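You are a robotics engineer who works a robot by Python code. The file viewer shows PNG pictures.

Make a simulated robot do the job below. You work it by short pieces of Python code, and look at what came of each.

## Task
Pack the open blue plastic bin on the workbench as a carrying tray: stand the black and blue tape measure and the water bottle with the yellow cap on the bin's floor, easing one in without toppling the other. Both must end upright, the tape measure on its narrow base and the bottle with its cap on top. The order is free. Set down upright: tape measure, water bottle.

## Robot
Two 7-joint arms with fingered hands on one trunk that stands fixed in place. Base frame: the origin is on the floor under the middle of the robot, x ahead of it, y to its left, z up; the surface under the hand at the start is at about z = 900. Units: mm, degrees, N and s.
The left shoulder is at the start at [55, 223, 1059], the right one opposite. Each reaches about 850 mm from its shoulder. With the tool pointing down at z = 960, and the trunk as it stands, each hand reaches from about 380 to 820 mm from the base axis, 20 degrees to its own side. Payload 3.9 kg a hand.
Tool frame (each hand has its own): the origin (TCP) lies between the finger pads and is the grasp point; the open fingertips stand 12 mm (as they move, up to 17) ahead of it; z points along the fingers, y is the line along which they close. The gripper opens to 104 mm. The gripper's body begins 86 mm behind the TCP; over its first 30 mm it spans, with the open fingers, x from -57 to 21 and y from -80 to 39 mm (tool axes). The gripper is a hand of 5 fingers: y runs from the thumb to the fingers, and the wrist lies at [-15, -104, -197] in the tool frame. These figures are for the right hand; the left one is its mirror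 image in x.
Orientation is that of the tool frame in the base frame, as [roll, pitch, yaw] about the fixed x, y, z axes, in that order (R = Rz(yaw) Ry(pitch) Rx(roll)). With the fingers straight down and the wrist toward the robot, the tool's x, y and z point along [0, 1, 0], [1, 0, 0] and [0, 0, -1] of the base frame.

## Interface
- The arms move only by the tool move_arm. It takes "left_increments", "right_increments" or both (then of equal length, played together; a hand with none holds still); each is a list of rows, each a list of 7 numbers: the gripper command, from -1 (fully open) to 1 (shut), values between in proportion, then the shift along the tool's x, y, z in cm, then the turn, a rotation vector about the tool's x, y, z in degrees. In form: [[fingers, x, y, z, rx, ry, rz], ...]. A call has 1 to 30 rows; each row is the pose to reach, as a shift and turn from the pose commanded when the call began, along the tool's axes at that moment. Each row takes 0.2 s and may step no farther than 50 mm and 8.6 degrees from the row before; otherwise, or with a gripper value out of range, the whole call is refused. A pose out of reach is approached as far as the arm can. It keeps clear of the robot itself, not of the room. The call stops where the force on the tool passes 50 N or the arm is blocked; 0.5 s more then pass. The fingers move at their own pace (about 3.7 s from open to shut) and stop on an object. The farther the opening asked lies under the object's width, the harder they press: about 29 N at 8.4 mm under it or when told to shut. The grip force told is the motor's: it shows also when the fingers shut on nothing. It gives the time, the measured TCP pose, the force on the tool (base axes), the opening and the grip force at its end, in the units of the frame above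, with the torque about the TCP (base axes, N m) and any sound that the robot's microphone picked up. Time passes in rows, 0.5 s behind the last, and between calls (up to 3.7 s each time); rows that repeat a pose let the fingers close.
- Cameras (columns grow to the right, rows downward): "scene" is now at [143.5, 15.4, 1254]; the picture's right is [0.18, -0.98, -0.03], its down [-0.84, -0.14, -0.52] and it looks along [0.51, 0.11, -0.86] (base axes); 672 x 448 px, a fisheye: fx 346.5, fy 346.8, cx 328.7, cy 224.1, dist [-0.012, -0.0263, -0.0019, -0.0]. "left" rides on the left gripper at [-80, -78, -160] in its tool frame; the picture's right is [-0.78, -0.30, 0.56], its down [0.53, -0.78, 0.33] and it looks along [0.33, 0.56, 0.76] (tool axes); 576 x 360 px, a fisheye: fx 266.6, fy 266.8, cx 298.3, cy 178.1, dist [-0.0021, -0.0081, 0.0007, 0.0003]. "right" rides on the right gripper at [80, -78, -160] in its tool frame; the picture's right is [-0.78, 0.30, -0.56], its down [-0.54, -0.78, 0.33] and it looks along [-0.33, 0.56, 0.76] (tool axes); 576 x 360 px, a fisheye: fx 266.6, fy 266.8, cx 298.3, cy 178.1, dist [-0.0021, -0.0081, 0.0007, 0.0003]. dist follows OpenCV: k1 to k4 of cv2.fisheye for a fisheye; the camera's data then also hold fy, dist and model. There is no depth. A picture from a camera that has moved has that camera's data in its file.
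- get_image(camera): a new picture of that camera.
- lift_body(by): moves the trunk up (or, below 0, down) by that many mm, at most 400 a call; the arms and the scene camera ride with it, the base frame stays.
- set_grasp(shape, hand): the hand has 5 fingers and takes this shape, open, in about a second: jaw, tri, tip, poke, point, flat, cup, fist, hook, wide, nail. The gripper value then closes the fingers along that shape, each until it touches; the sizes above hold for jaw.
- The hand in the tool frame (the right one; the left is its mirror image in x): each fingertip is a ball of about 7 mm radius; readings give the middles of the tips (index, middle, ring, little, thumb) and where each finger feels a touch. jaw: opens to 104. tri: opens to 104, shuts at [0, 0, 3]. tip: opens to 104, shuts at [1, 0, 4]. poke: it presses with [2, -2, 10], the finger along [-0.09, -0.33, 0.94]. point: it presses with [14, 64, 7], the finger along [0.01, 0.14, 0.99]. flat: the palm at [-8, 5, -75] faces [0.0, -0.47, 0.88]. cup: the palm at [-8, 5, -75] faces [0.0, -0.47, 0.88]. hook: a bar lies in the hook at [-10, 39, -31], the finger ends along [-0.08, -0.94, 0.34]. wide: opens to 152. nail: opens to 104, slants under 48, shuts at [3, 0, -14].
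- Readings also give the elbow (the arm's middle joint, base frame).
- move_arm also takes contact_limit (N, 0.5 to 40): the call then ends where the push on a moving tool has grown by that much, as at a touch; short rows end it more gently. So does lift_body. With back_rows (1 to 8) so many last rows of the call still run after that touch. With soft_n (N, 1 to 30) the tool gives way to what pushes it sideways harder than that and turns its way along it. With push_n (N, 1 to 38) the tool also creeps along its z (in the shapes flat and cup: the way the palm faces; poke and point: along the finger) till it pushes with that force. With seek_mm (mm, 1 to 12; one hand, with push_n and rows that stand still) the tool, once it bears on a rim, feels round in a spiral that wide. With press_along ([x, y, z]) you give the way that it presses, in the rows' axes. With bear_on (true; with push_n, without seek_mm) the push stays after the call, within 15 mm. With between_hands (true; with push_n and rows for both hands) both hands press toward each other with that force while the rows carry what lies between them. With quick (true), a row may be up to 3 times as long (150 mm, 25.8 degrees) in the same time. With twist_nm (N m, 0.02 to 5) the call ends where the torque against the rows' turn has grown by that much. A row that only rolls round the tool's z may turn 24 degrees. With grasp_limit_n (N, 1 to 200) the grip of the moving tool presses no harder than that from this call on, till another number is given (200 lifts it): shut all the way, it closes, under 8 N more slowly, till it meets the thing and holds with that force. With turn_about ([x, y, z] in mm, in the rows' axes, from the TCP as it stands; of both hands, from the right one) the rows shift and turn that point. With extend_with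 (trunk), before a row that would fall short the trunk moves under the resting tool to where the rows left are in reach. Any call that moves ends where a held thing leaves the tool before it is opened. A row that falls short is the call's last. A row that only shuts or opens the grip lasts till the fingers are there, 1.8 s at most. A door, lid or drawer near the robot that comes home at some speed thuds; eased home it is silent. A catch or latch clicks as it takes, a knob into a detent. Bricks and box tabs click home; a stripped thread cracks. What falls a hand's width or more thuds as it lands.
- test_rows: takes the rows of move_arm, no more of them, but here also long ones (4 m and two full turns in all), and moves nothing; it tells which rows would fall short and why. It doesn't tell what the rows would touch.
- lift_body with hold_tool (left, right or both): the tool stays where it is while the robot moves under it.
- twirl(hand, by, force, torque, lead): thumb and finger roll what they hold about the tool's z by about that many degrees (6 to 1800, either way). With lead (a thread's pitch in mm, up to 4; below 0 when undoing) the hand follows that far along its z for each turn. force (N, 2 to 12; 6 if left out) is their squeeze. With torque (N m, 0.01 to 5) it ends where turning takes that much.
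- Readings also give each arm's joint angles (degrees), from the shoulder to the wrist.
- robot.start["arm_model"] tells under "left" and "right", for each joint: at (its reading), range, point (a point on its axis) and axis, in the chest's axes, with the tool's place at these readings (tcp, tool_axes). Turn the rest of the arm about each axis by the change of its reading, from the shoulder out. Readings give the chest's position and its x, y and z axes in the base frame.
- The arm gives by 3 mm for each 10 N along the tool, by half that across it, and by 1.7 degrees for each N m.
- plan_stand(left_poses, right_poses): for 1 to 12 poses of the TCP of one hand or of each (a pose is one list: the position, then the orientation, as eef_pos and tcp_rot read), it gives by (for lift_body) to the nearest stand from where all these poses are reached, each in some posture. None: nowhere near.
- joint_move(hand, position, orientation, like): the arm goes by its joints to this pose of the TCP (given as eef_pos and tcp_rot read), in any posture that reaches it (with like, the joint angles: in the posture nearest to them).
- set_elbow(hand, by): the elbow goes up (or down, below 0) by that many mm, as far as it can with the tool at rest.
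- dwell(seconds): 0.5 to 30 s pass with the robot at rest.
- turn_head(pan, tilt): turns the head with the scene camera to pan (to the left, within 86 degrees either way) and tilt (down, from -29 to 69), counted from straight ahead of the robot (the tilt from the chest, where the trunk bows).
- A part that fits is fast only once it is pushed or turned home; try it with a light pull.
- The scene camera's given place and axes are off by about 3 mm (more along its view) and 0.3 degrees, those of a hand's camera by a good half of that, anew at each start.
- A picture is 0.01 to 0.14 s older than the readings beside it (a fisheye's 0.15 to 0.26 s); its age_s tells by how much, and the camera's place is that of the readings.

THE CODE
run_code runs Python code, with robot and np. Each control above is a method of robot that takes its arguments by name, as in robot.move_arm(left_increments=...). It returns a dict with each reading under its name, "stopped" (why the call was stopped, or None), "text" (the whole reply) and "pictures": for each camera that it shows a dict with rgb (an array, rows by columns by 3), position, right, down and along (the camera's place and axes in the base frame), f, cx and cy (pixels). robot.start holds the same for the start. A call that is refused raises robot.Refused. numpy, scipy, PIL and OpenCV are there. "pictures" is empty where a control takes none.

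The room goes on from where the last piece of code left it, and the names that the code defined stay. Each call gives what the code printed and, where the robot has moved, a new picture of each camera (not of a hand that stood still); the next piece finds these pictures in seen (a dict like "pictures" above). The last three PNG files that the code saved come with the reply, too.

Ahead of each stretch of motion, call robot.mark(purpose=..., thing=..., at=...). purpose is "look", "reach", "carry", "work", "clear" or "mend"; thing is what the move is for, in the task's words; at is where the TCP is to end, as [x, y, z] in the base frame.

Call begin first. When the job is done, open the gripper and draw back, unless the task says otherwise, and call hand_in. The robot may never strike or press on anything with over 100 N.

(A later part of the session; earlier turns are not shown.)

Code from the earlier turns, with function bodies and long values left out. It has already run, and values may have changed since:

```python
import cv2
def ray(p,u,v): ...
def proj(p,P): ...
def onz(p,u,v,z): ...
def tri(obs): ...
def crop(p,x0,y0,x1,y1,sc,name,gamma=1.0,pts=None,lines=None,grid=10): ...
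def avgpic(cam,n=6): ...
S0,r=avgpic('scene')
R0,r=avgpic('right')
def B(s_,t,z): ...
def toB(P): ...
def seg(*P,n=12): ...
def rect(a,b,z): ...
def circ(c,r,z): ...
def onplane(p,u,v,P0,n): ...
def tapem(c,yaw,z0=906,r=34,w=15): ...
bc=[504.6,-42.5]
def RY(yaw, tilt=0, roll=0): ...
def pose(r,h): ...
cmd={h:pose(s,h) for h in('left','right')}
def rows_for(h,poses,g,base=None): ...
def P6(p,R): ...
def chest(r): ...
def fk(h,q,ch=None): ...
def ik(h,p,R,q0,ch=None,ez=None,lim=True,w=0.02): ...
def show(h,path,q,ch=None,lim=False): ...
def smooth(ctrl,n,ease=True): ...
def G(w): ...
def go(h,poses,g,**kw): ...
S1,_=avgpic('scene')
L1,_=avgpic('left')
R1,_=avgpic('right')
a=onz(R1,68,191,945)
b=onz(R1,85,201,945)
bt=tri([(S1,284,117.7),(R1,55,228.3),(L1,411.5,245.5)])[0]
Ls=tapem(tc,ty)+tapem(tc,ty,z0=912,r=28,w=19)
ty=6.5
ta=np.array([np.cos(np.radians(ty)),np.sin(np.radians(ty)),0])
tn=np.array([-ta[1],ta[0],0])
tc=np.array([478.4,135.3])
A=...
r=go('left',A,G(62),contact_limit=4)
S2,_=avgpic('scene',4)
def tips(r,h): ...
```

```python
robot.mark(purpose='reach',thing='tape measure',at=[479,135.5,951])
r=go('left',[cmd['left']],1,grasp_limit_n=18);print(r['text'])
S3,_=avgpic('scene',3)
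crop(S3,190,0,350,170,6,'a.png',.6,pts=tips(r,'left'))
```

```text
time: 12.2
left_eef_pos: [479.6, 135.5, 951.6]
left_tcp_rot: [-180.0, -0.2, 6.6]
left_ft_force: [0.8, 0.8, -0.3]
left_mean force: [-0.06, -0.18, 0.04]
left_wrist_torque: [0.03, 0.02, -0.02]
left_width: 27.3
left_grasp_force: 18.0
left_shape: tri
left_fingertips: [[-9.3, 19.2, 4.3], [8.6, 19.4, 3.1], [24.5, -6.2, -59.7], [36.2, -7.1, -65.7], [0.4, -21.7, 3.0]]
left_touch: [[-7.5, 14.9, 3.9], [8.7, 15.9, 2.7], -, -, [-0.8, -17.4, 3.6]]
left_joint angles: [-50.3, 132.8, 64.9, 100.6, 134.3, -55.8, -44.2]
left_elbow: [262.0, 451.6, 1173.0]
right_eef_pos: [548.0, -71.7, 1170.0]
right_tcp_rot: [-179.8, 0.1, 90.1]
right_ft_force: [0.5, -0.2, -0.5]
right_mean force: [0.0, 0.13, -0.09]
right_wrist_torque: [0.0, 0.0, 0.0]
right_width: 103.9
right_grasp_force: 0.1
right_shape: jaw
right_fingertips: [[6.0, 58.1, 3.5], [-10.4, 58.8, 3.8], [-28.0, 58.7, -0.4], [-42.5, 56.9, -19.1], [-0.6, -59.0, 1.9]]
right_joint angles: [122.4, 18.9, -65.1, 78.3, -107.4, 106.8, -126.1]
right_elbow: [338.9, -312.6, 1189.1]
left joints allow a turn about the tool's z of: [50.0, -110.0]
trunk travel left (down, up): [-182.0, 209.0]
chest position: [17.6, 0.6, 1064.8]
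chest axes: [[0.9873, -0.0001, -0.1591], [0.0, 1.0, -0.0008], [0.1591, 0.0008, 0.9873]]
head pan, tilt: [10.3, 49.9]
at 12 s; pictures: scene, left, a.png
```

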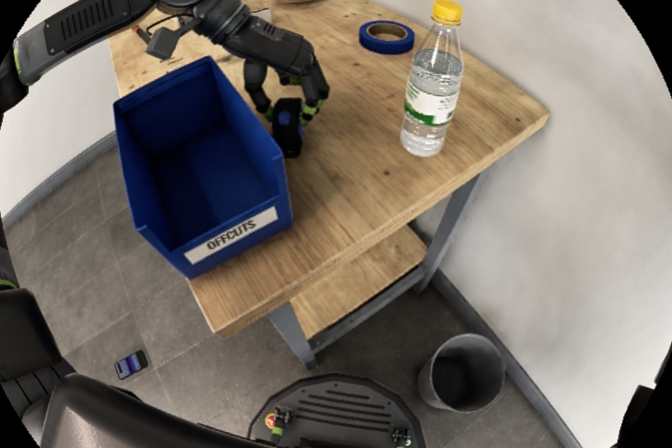

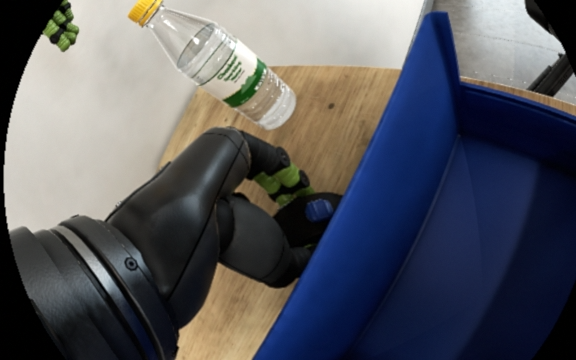

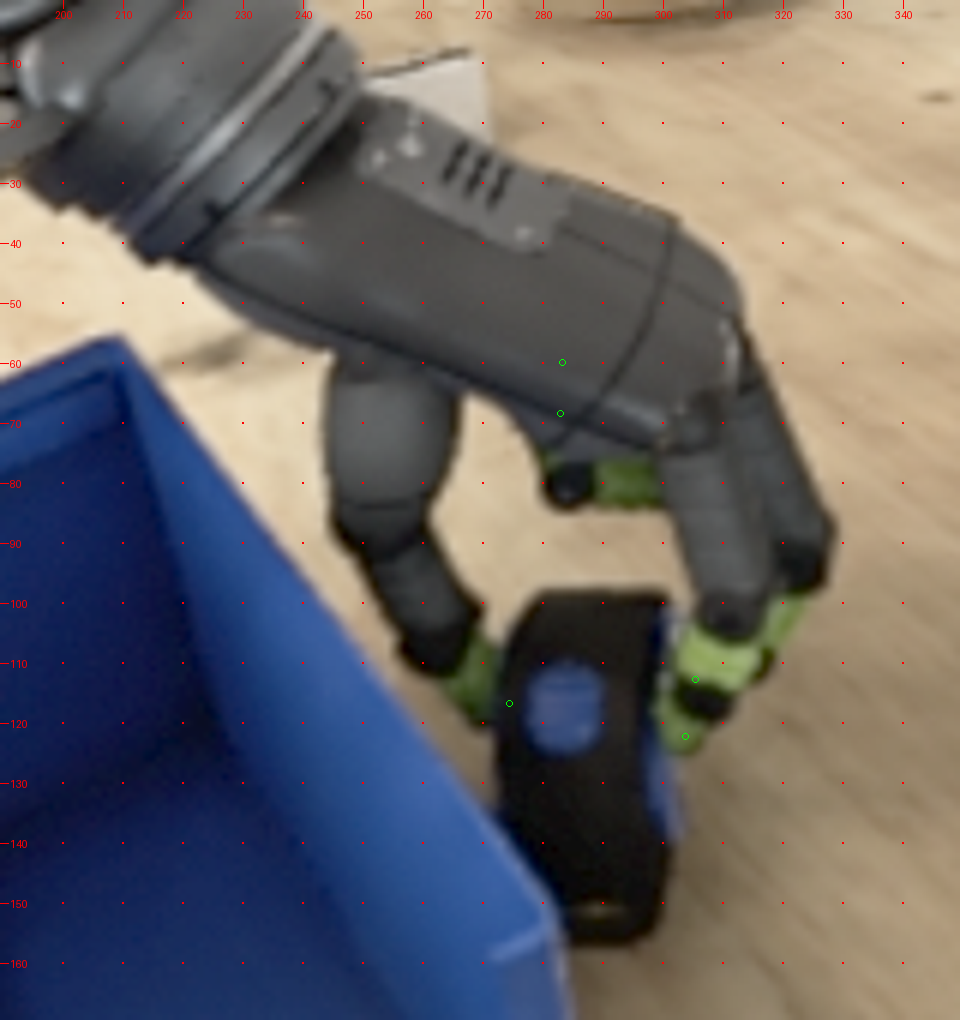

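```python
tp=B(32,11,0);p0=cmd['left'][0]
A,W=smooth([[*p0,-83.5],[p0[0]+1,p0[1]-2,1020,-83.5],[p0[0]+1,p0[1]-2,1085,-85],[470,150,1114,-97],[420,222,1114,-127],[tp[0],tp[1],1106,-136],[tp[0],tp[1],1080,-136]],18)
for w in W: print(toB(w[:3]),w[3].round())
t=robot.test_rows(left_increments=rows_for('left',A+[([tp[0],tp[1],950],RY(-136))],1))['text'];print(t)
if 'every row' in t:
    robot.mark(purpose='carry',thing='tape measure',at=[tp[0],tp[1],954])
    r=go('left',A,1);print(r['text'])
```

```text
[  14.7 -134.4  953.3] -84.0
[  14.7 -134.6  962.5] -84.0
[  14.5 -135.   977. ] -84.0
[  14.4 -135.5  996.1] -84.0
[  14.3 -135.8 1018.9] -84.0
[  14.3 -135.5 1044.6] -85.0
[  14.6 -133.5 1072. ] -86.0
[  15.8 -126.  1096.3] -91.0
[  18.1 -109.8 1108.1] -99.0
[  20.6  -90.1 1112. ] -106.0
[  23.2  -69.8 1113.2] -113.0
[  25.6  -49.8 1112.9] -120.0
[  27.8  -30.7 1111.7] -125.0
[  29.6  -13.2 1109. ] -130.0
[3.1100e+01 1.1000e+00 1.1027e+03] -134.0
[  31.8    9.  1092.2] -136.0
[  32.    10.9 1083.3] -136.0
[  32.   11. 1080.] -136.0
every row is in reach
left fingertips at the last pose, as now bent (base frame): [[374.0, 248.0, 948.0], [386.0, 235.0, 949.0], [417.0, 241.0, 1012.0], [424.0, 233.0, 1018.0], [410.0, 270.0, 949.0]]
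time: 16.2
left_eef_pos: [391.7, 254.9, 1081.9]
left_tcp_rot: [-179.9, 0.3, -46.0]
left_ft_force: [0.1, 0.5, -3.0]
left_wrist_torque: [0.03, 0.0, 0.04]
left_width: 26.8
left_grasp_force: 17.9
left_shape: tri
left_fingertips: [[-9.3, 19.2, 4.3], [8.6, 19.4, 3.1], [25.2, -3.9, -65.6], [37.5, -6.6, -70.8], [0.4, -21.7, 3.0]]
left_touch: [[-8.3, 14.4, 3.7], [8.9, 15.6, 3.9], -, -, [-0.5, -17.2, 3.3]]
left_joint angles: [-46.9, 128.1, 80.6, 86.9, 149.2, -110.5, -86.0]
left_elbow: [234.8, 468.3, 1177.0]
right_eef_pos: [547.9, -71.9, 1169.0]
right_tcp_rot: [-179.8, 0.1, 90.1]
right_ft_force: [-0.1, 0.5, 0.4]
right_wrist_torque: [0.0, -0.05, -0.03]
right_width: 103.9
right_grasp_force: 0.1
right_shape: jaw
right_fingertips: [[6.0, 58.1, 3.5], [-10.4, 58.8, 3.8], [-28.0, 58.7, -0.4], [-42.5, 56.9, -19.1], [-0.6, -59.0, 1.9]]
right_joint angles: [122.3, 19.0, -65.1, 78.4, -107.4, 106.7, -126.1]
right_elbow: [341.7, -314.3, 1191.2]
left joints allow a turn about the tool's z of: [30.0, -230.0]
trunk travel left (down, up): [-182.0, 209.0]
chest position: [17.7, 0.7, 1064.5]
chest axes: [[0.9874, -0.0002, -0.158], [0.0, 1.0, -0.0012], [0.158, 0.0012, 0.9874]]
head pan, tilt: [10.3, 49.9]
at 16 s; pictures: scene, left
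```

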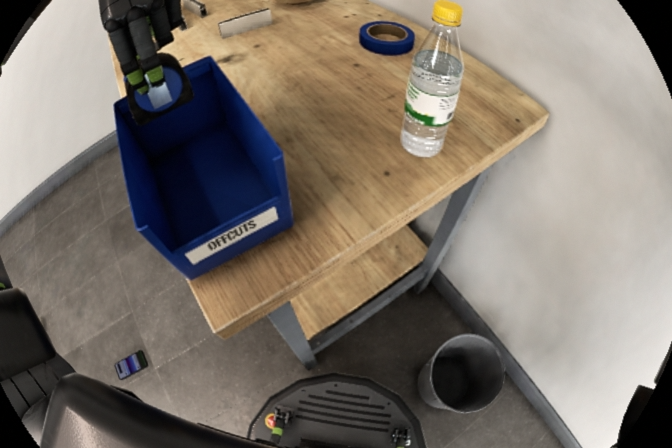

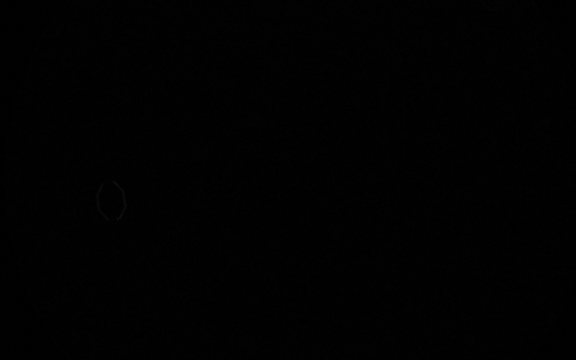

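```python
S4,_=avgpic('scene',4)
p,R=pose(r,'left');print(toB(p))
box=[seg(*[p+R.apply(v) for v in([-35,15,46],[35,15,46],[35,15,-23],[-35,15,-23],[-35,15,46])])]
crop(S4,90,0,310,290,4,'a.png',.55,lines=box+[rect(113,72,1030),rect(110,69,909)],grid=0)
crop(S4,105,35,215,135,9,'b.png',.5,lines=box,grid=0)
```

```text
[  29.2   12.7 1081.9]
at 16 s; pictures: a.png, b.png
```

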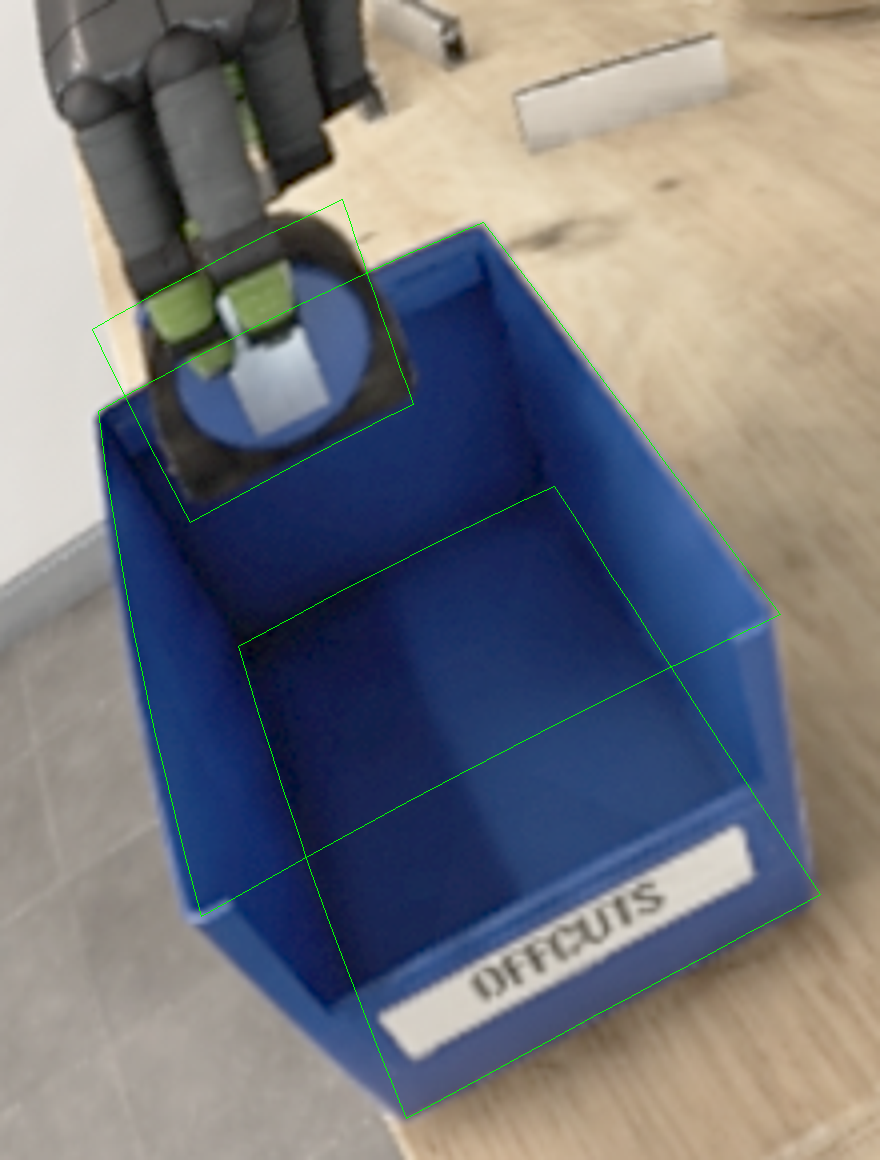

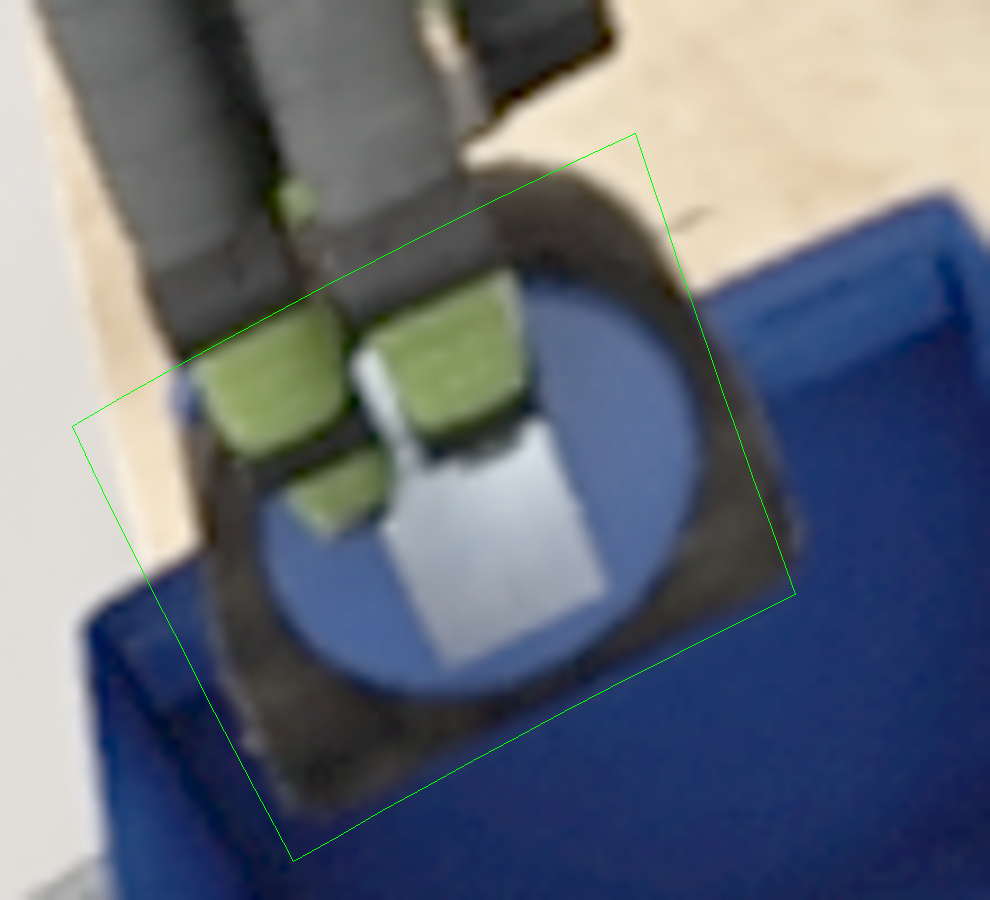

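```python
robot.mark(purpose='carry',thing='tape measure',at=[tp[0],tp[1],954])
A,W=smooth([[tp[0],tp[1],1080,-136],[tp[0],tp[1],966,-136]],8)
r=go('left',A,1);print(r['stopped'],r['left_eef_pos'],r['left_ft_force'])
if r['stopped'] is None and np.linalg.norm(np.array(r['left_ft_force'])-[0,0,-2.5])<2.5:
    r=go('left',[([tp[0],tp[1],z],RY(-136)) for z in np.arange(964,943,-1.5)],1,contact_limit=2.5);print(r['text'])
```

```text
None [392.5, 255.6, 966.7] [-0.2, 0.8, -2.8]
time: 20.7
left_eef_pos: [394.4, 255.2, 956.2]
left_tcp_rot: [-180.0, 0.3, -46.0]
left_ft_force: [-0.7, 0.1, -0.8]
left_wrist_torque: [-0.03, 0.04, -0.01]
left_width: 25.7
left_grasp_force: 17.8
left_shape: tri
left_fingertips: [[-9.3, 19.2, 4.3], [8.8, 19.4, 3.8], [25.2, -3.9, -65.6], [37.5, -6.6, -70.8], [-1.3, -22.2, 2.2]]
left_touch: [[-10.0, 14.7, 4.2], [8.4, 15.0, 4.1], -, -, [-0.4, -17.3, 3.5]]
left_joint angles: [-51.4, 123.4, 67.1, 98.1, 142.4, -94.9, -96.1]
left_elbow: [227.5, 487.4, 1148.5]
right_eef_pos: [547.9, -71.7, 1169.0]
right_tcp_rot: [-179.8, 0.1, 90.1]
right_ft_force: [-0.6, -0.4, 0.8]
right_wrist_torque: [-0.01, -0.02, -0.02]
right_width: 103.9
right_grasp_force: 0.1
right_shape: jaw
right_fingertips: [[6.0, 58.1, 3.5], [-10.4, 58.8, 3.8], [-28.0, 58.7, -0.4], [-42.5, 56.9, -19.1], [-0.6, -59.0, 1.9]]
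right_joint angles: [122.2, 19.0, -65.1, 78.4, -107.4, 106.7, -126.1]
right_elbow: [338.4, -311.5, 1194.5]
left joints allow a turn about the tool's z of: [90.0, -240.0]
trunk travel left (down, up): [-183.0, 209.0]
chest position: [17.5, 0.8, 1064.6]
chest axes: [[0.9875, -0.0002, -0.1577], [0.0, 1.0, -0.0012], [0.1577, 0.0012, 0.9875]]
head pan, tilt: [10.3, 49.9]
stopped in row 10 (left hand): the force on the tool changed by as much as was asked; the commanded pose now lies on the row's line, as far along as the tool got
at 21 s; pictures: scene, left
```

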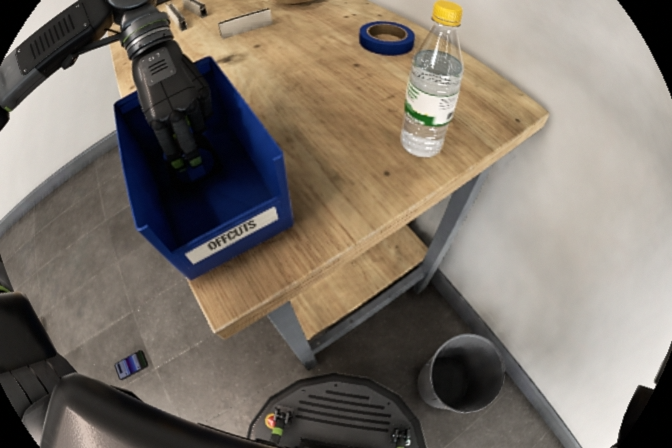

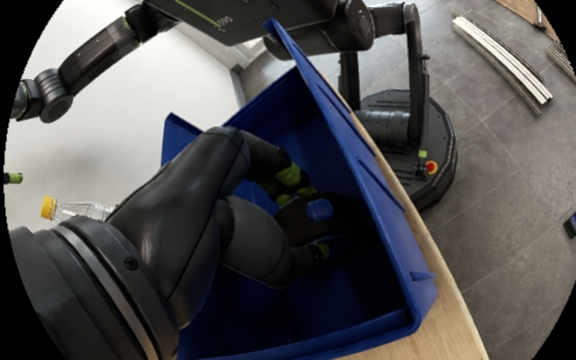

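```python
robot.mark(purpose='clear',thing='tape measure',at=list(cmd['left'][0]))
r=go('left',[cmd['left']],G(60));print(r['text'])
S5,_=avgpic('scene',4);L5,_=avgpic('left',4)
crop(S5,110,60,290,240,5,'a.png',.45,grid=0)
crop(L5,220,120,420,330,5,'b.png',.45,grid=0)
```

```text
time: 22.5
left_eef_pos: [394.7, 255.0, 955.9]
left_tcp_rot: [-179.9, 0.3, -46.0]
left_ft_force: [-0.2, -0.3, -0.2]
left_mean force: [-0.29, 0.07, -0.13]
left_wrist_torque: [-0.04, 0.0, -0.01]
left_width: 60.1
left_grasp_force: 0.2
left_shape: tri
left_fingertips: [[-9.2, 36.8, 3.1], [9.5, 36.9, 4.0], [25.8, -7.1, -56.0], [37.0, -9.5, -63.1], [0.7, -38.8, 2.3]]
left_joint angles: [-51.5, 123.4, 67.1, 98.1, 142.3, -94.9, -96.1]
left_elbow: [229.2, 485.0, 1147.4]
right_eef_pos: [547.8, -71.8, 1169.2]
right_tcp_rot: [-179.8, 0.1, 90.1]
right_ft_force: [-0.6, 0.0, -0.3]
right_mean force: [-0.19, -0.12, -0.05]
right_wrist_torque: [0.02, 0.04, 0.01]
right_width: 103.9
right_grasp_force: 0.1
right_shape: jaw
right_fingertips: [[6.0, 58.1, 3.5], [-10.4, 58.8, 3.8], [-28.0, 58.7, -0.4], [-42.5, 56.9, -19.1], [-0.6, -59.0, 1.9]]
right_joint angles: [122.2, 19.0, -65.1, 78.4, -107.4, 106.7, -126.1]
right_elbow: [338.4, -311.5, 1194.5]
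left joints allow a turn about the tool's z of: [90.0, -240.0]
trunk travel left (down, up): [-183.0, 209.0]
chest position: [17.4, 0.7, 1064.6]
chest axes: [[0.9875, -0.0002, -0.1576], [0.0, 1.0, -0.0011], [0.1576, 0.0011, 0.9875]]
head pan, tilt: [10.3, 49.9]
at 23 s; pictures: scene, left, a.png, b.png
```

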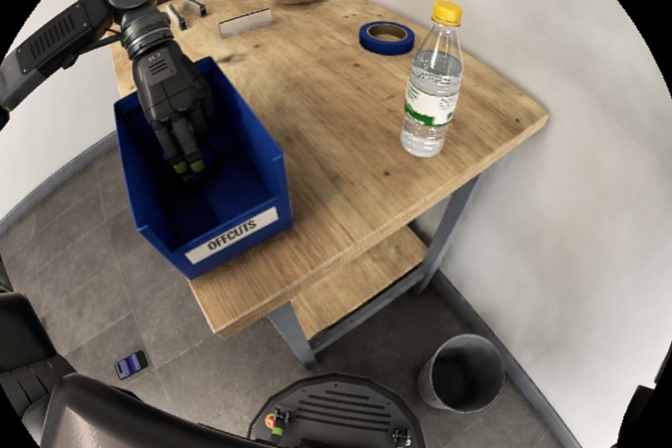

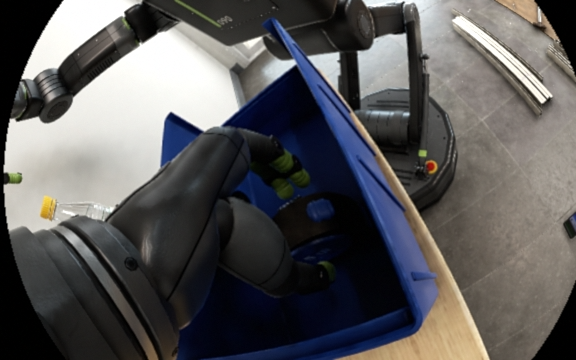

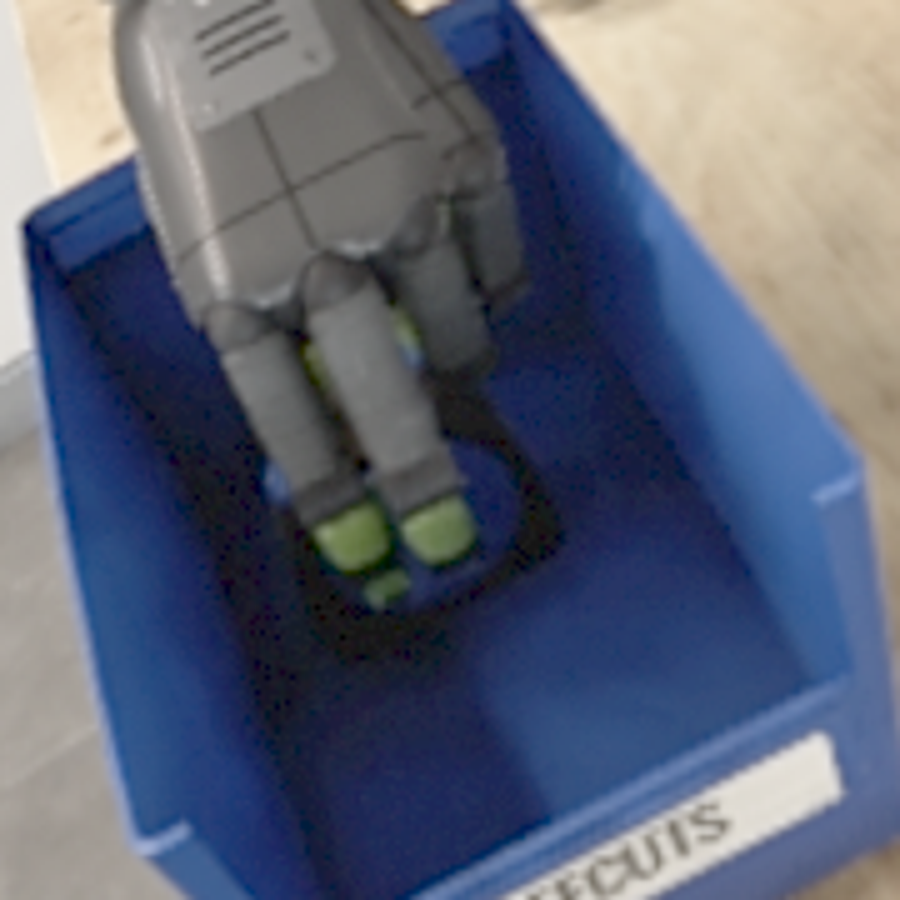

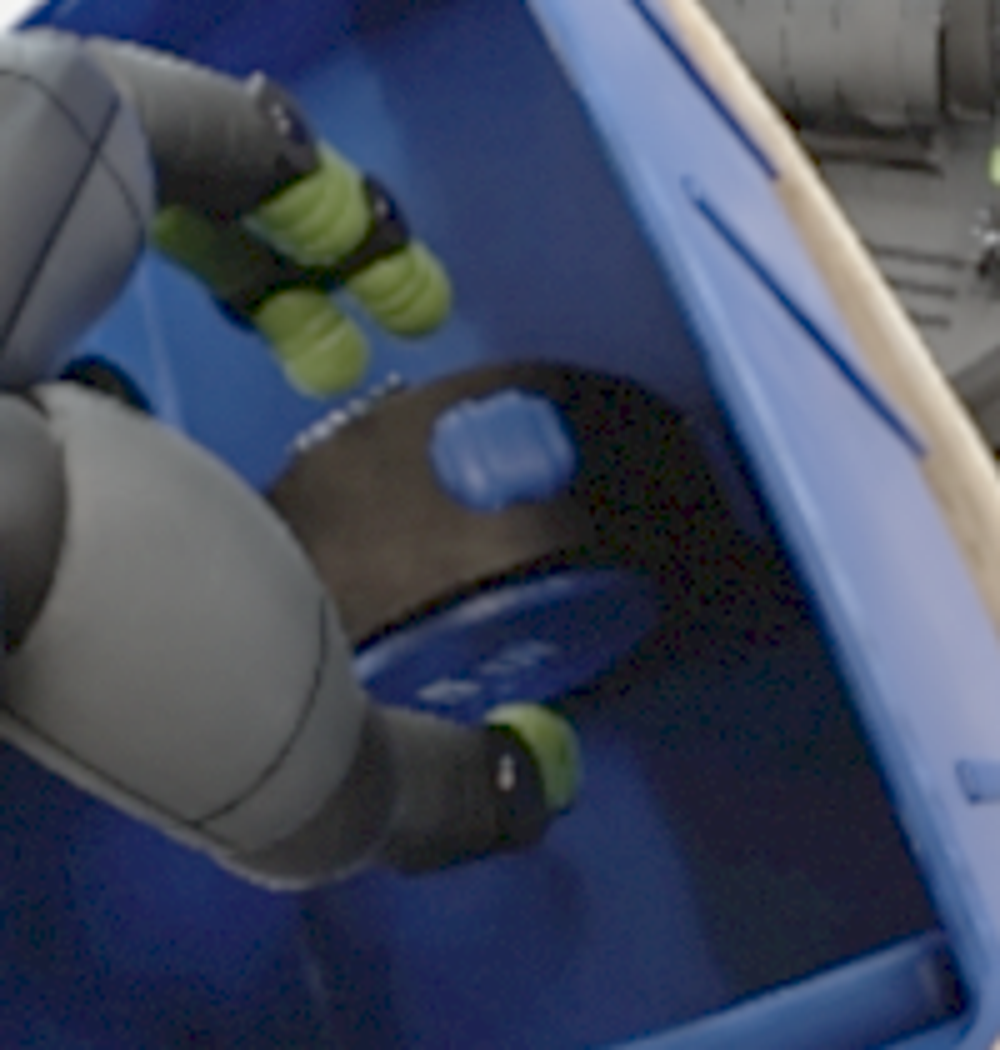

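```python
p0=cmd['left'][0]
A,W=smooth([[*p0,-136],[p0[0],p0[1],1020,-136],[p0[0],p0[1],1075,-135],[396,290,1100,-122],[400,420,1120,-90]],16)
for w in W[:9]: print(toB(w[:3]),w[3].round())
t=robot.test_rows(left_increments=rows_for('left',A,G(60)))['text'];print(t[:100])
if 'every row' in t:
    robot.mark(purpose='clear',thing='tape measure',at=[400,420,1120])
    r=go('left',A,G(60));print(r['stopped'],r['left_eef_pos'],r['left_ft_force'])
S6,_=avgpic('scene',4);R6,_=avgpic('right',4);L6,_=avgpic('left',4)
Ls=[rect(113,72,1030),rect(110,69,909),circ(bc,15.5,1118),circ(bc,15.5,1100),circ(bc,31,1040),circ(bc,31,915),circ(B(-46,0,0),31,910)]
crop(S6,100,0,480,290,3,'a.png',.55,lines=Ls,grid=0)
crop(R6,130,210,270,330,6,'b.png',.8,lines=Ls,grid=0)
```

```text
[ 31.4  11.1 959.9] -136.0
[ 31.4  11.1 970.2] -136.0
[ 31.5  11.2 986.2] -136.0
[  31.6   11.3 1007. ] -136.0
[  32.3   12.1 1031.5] -135.0
[  35.2   15.  1058. ] -133.0
[  43.7   23.6 1080.5] -129.0
[  58.    38.4 1092.5] -123.0
[  73.8   54.8 1099.9] -116.0
every row is in reach
left fingertips at the last pose, as now bent (base frame): [[390.0, 383.0, 11
None [398.5, 420.0, 1118.0] [-0.8, -0.8, -0.4]
at 26 s; pictures: scene, left, a.png, b.png
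```

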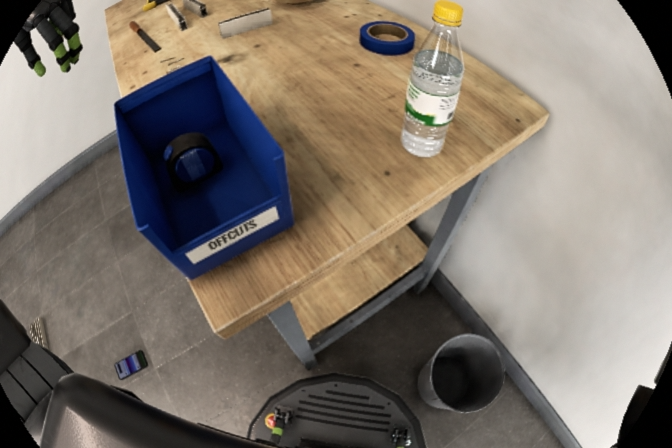

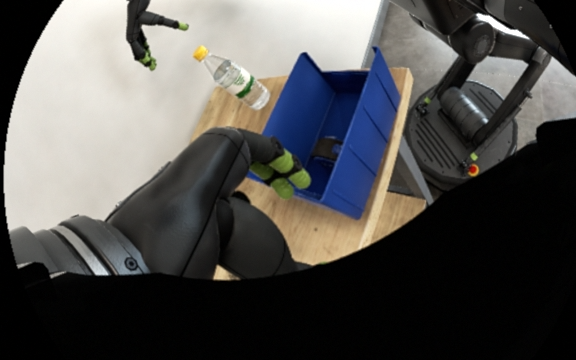

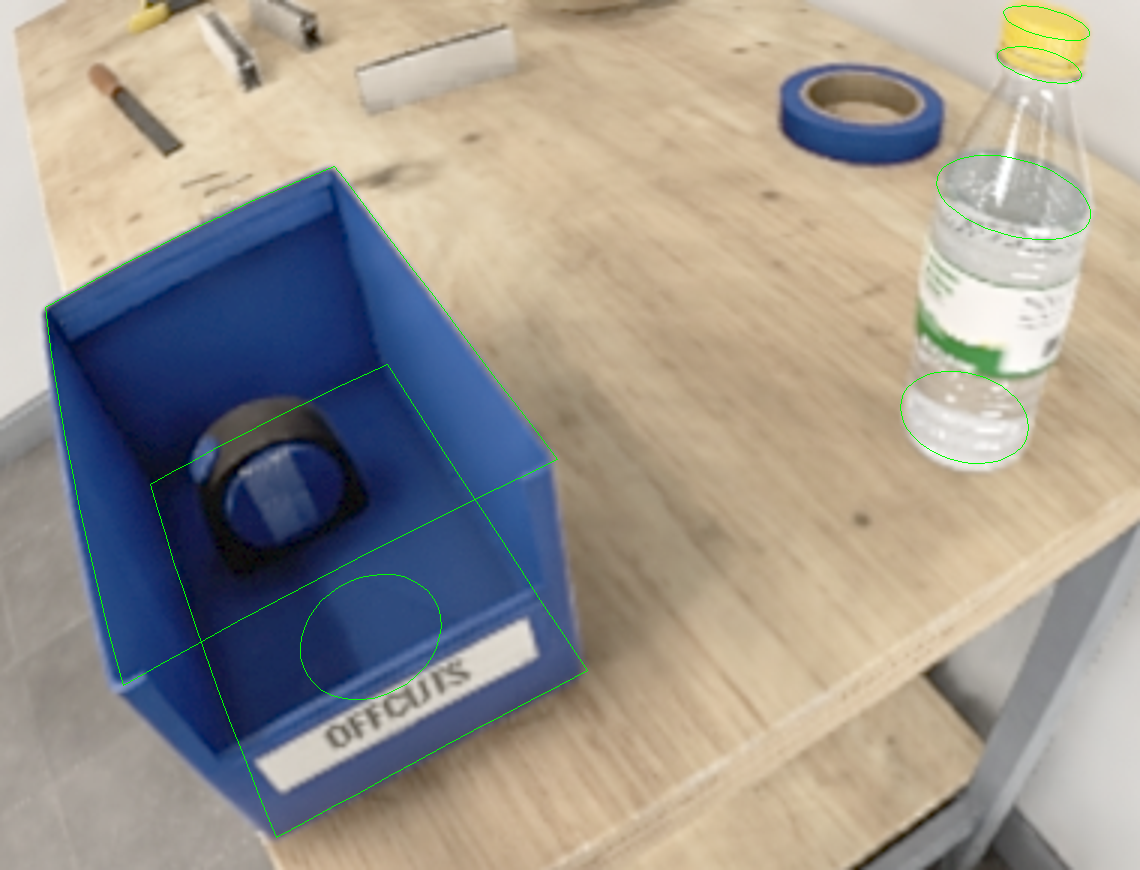

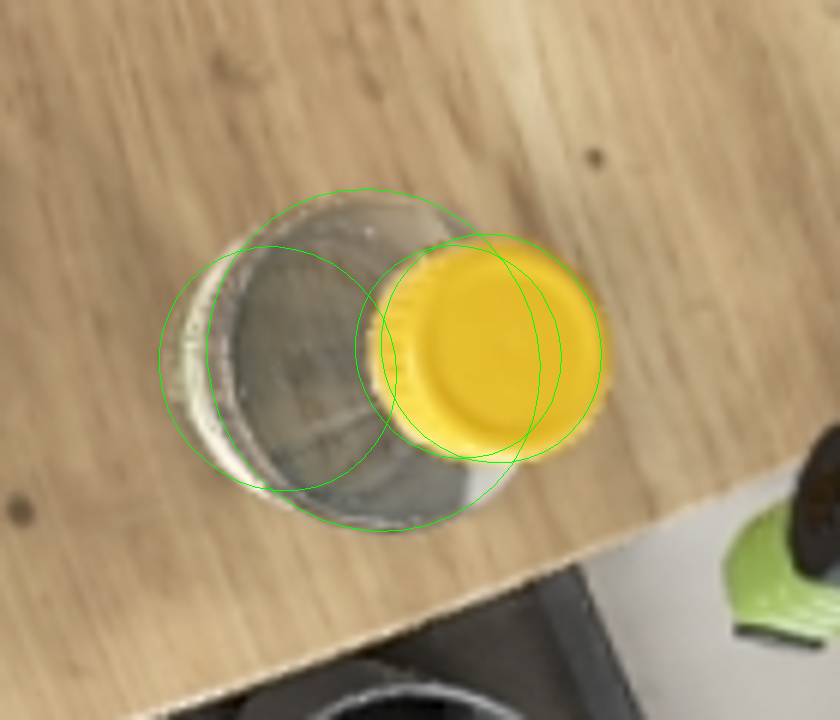

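```python
print('tape base',[toB(onz(S6,100+u/3-.5,v/3-.5,909)) for u,v in[(240,574),(369,503)]])
bc=[504.6,-43.2]
robot.mark(purpose='reach',thing='water bottle',at=[*bc,1112])
r=robot.set_grasp(shape='tri',hand='right')
cmd['right']=pose(r,'right')
A,W=smooth([[*cmd['right'][0],0.1],[515,-50,1162,0],[*bc,1150,0],[*bc,1136,0]],7)
r=go('right',A,G(62));print(r['text'])
S7,_=avgpic('scene',4);R7,_=avgpic('right',4);L7,_=avgpic('left',4)
Ls=[circ(bc,15.5,1118),circ(bc,15.5,1100),circ(bc,31,1040),circ(bc,31,915)]
crop(R7,200,130,360,320,5,'b.png',.8,lines=Ls,pts=tips(r,'right'))
crop(L7,160,0,280,120,7,'a.png',.8,lines=Ls,pts=tips(r,'right'))
```

```text
tape base [array([ 21.2,  41.1, 909. ]), array([ 23.4, -26.7, 909. ])]
time: 29.7
left_eef_pos: [398.8, 420.0, 1117.7]
left_tcp_rot: [180.0, -0.3, -0.2]
left_ft_force: [0.4, -0.5, -0.2]
left_wrist_torque: [0.02, -0.01, 0.03]
left_width: 60.1
left_grasp_force: 0.0
left_shape: tri
left_fingertips: [[-9.2, 36.8, 3.1], [9.5, 36.9, 4.0], [25.8, -7.1, -56.0], [36.9, -8.5, -61.5], [0.7, -38.8, 2.3]]
left_joint angles: [-29.0, 112.6, 66.2, 72.2, 140.5, -110.9, -69.3]
left_elbow: [149.2, 516.7, 1167.6]
right_eef_pos: [504.2, -45.3, 1136.9]
right_tcp_rot: [-179.9, 0.1, 90.2]
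right_ft_force: [-0.7, -0.4, -0.2]
right_wrist_torque: [0.01, 0.0, -0.04]
right_width: 61.5
right_grasp_force: 0.1
right_shape: tri
right_fingertips: [[8.7, 39.5, 4.7], [-8.8, 38.0, 2.2], [-25.1, -7.0, -55.3], [-36.1, -7.8, -62.0], [0.2, -39.0, 3.4]]
right_joint angles: [127.3, 22.0, -75.6, 91.1, -97.9, 101.2, -112.7]
right_elbow: [325.5, -327.9, 1210.9]
right joints allow a turn about the tool's z of: [90.0, -50.0]
trunk travel left (down, up): [-183.0, 209.0]
chest position: [16.3, 2.1, 1064.8]
chest axes: [[0.9876, -0.0003, -0.1572], [0.0, 1.0, -0.0017], [0.1572, 0.0017, 0.9876]]
head pan, tilt: [10.3, 49.9]
at 30 s; pictures: scene, right, b.png, a.png
```

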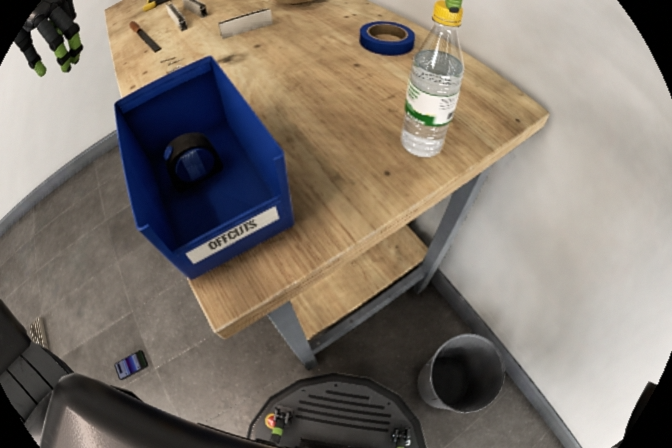

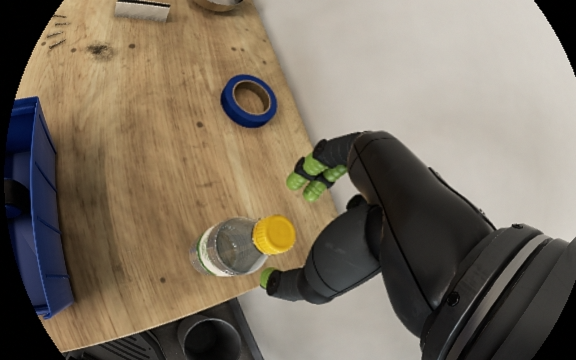

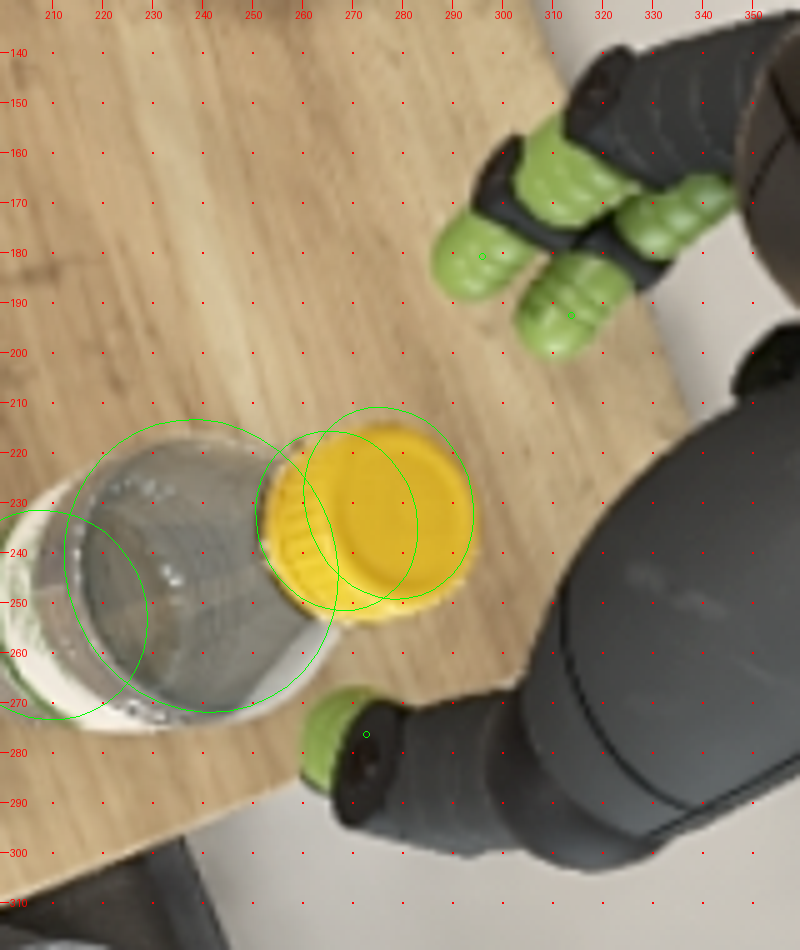

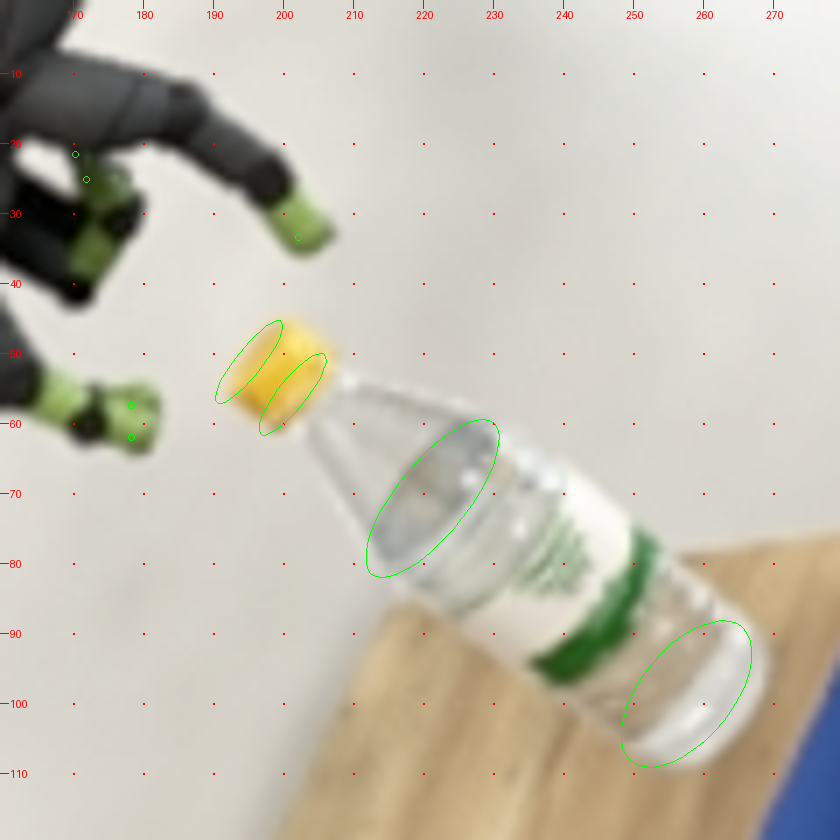

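```python
def ycent(p,c,win=30):
    u,v=proj(p,c)[0];x0,y0=max(int(u)-win,0),max(int(v)-win,0)
    a=p['rgb'][y0:int(v)+win,x0:int(u)+win].astype(float)
    m=((a[...,0]-a[...,2])>105)&(a[...,0]>a[...,1])
    ys,xs=np.nonzero(m);h=cv2.convexHull(np.stack([xs,ys],1).astype(np.float32));M=cv2.moments(h)
    return x0+M['m10']/M['m00'],y0+M['m01']/M['m00']
c=[*bc,1109]
ob=[(p,*ycent(p,c)) for p in (R7,L7,S6,R6,L1,R0,S0)]
print(tri(ob));print(tri(ob[:3]));print(tri(ob[:2]))
for p,u,v in ob: print(onz(p,u,v,1108).round(1))
crop(S7,420,0,480,50,14,'a.png',.8,lines=Ls,pts=tips(r,'right'))
```

```text
(array([ 503.7,  -43.5, 1109.4]), [1.8, 2.9, 2.0, 2.1, 2.4, 1.2, 2.0])
(array([ 502.5,  -43.3, 1109.8]), [1.7, 2.6, 2.1])
(array([ 503.5,  -46.6, 1106.5]), [0.8, 0.8])
[ 503.7  -45.8 1108. ]
[ 500.9  -41.2 1108. ]
[ 511.7  -43.6 1108. ]
[ 505.7  -45.  1108. ]
[ 501.6  -42.3 1108. ]
[ 505.1  -43.5 1108. ]
[ 511.4  -43.3 1108. ]
at 30 s; pictures: a.png
```

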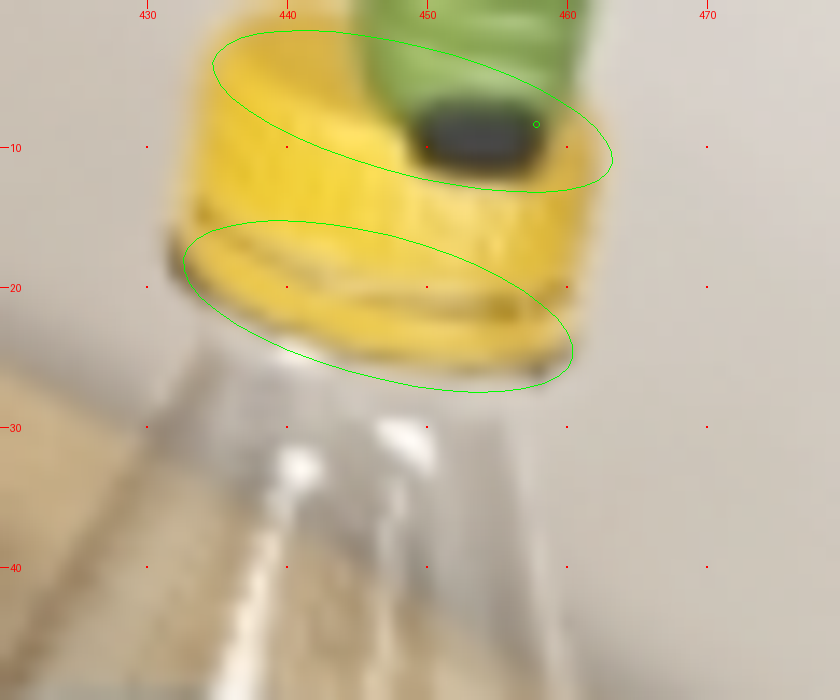

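```python
gp=np.array([503.5,-44.7,1109.5])
robot.mark(purpose='reach',thing='water bottle',at=list(gp))
A,W=smooth([[*cmd['right'][0],0],[*gp,0]],5)
r=go('right',A,G(48));print(r['stopped'],r['right_eef_pos'],r['right_ft_force'])
R8,_=avgpic('right',3)
X=onz(R8,*ycent(R8,[503.5,-46,1107],40),1107);print(X)
if r['stopped'] is None and np.linalg.norm(X[:2]-np.array(r['right_eef_pos'][:2]))<3:
    r=go('right',[cmd['right']],1,grasp_limit_n=25);print(r['text'])
R8,_=avgpic('right',3);L8,_=avgpic('left',3)
crop(R8,200,130,360,320,5,'b.png',.8,pts=tips(r,'right'))
crop(L8,160,0,280,120,7,'a.png',.8,lines=Ls,pts=tips(r,'right'))
```

```text
None [503.4, -46.0, 1110.8] [0.1, -1.1, -0.2]
[ 504.84014217  -43.16010551 1107.        ]
at 31 s; pictures: scene, right, b.png, a.png
```

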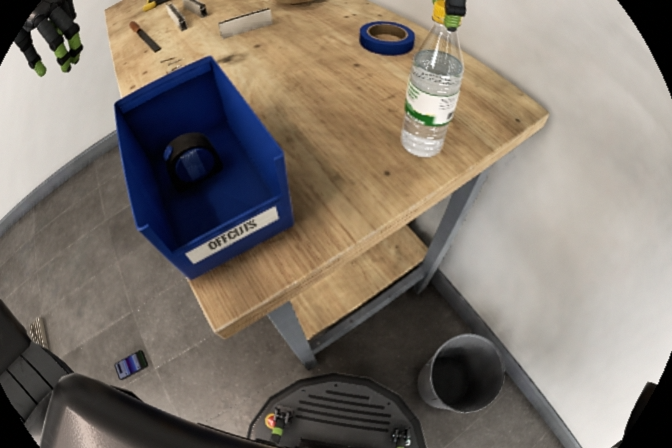

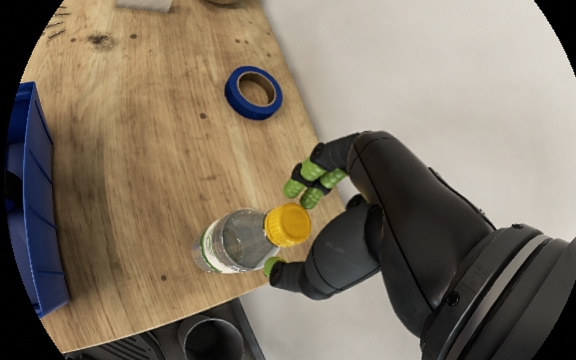

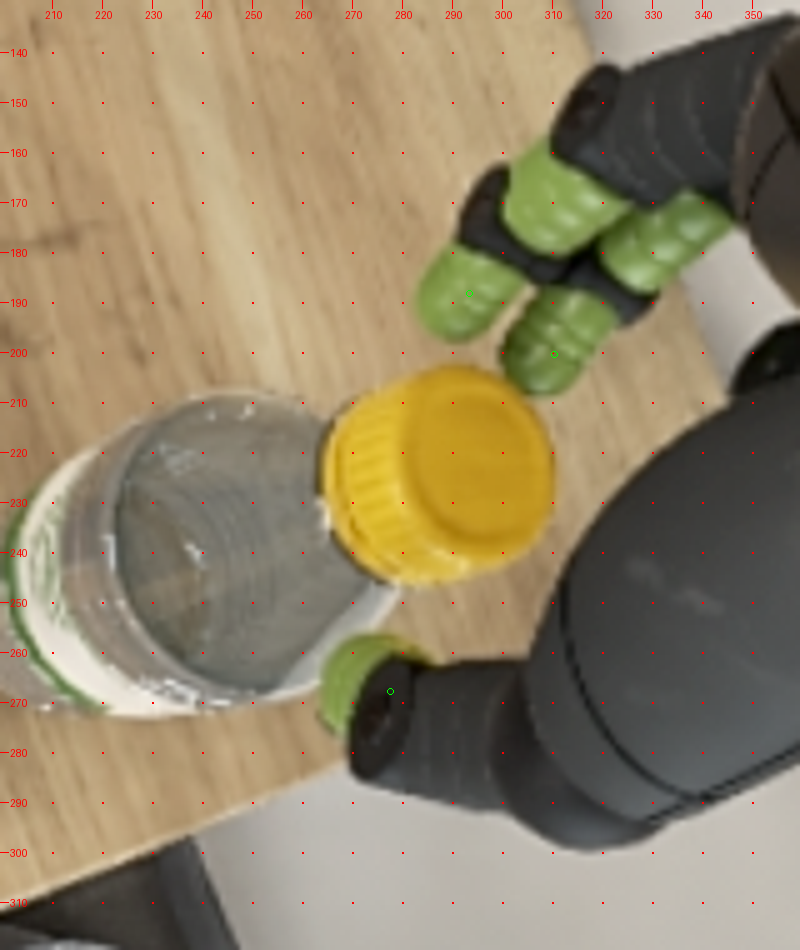

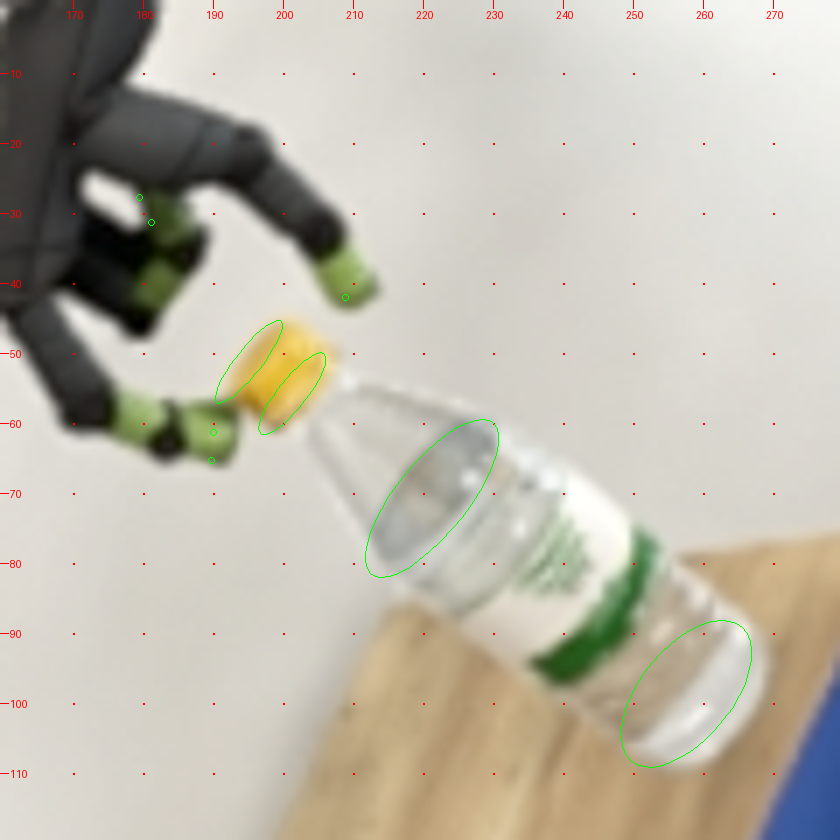

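```python
S8,_=avgpic('scene',4)
p,R=pose(r,'right');print(p,R8['position'],R.inv().apply(R8['position']-p))
Lh=[circ(p,15.5,1116.5),circ(p,15.5,1098.5)]
print(ycent(R8,[503.5,-46,1107],40),proj(R8,[p[0],p[1],1107]))
crop(S8,420,0,480,50,14,'a.png',.8,lines=Lh,pts=tips(r,'right'))
crop(R8,240,160,340,300,7,'b.png',.8,lines=Lh,pts=tips(r,'right'))
```

```text
[ 503.4  -46.  1110.8] [ 425.6   35.  1272.4] [  80.85349454  -78.2226195  -161.46929807]
(287.50712983810445, 224.8139809156213) [[290.00336836 228.22707972]]
at 31 s; pictures: a.png, b.png
```

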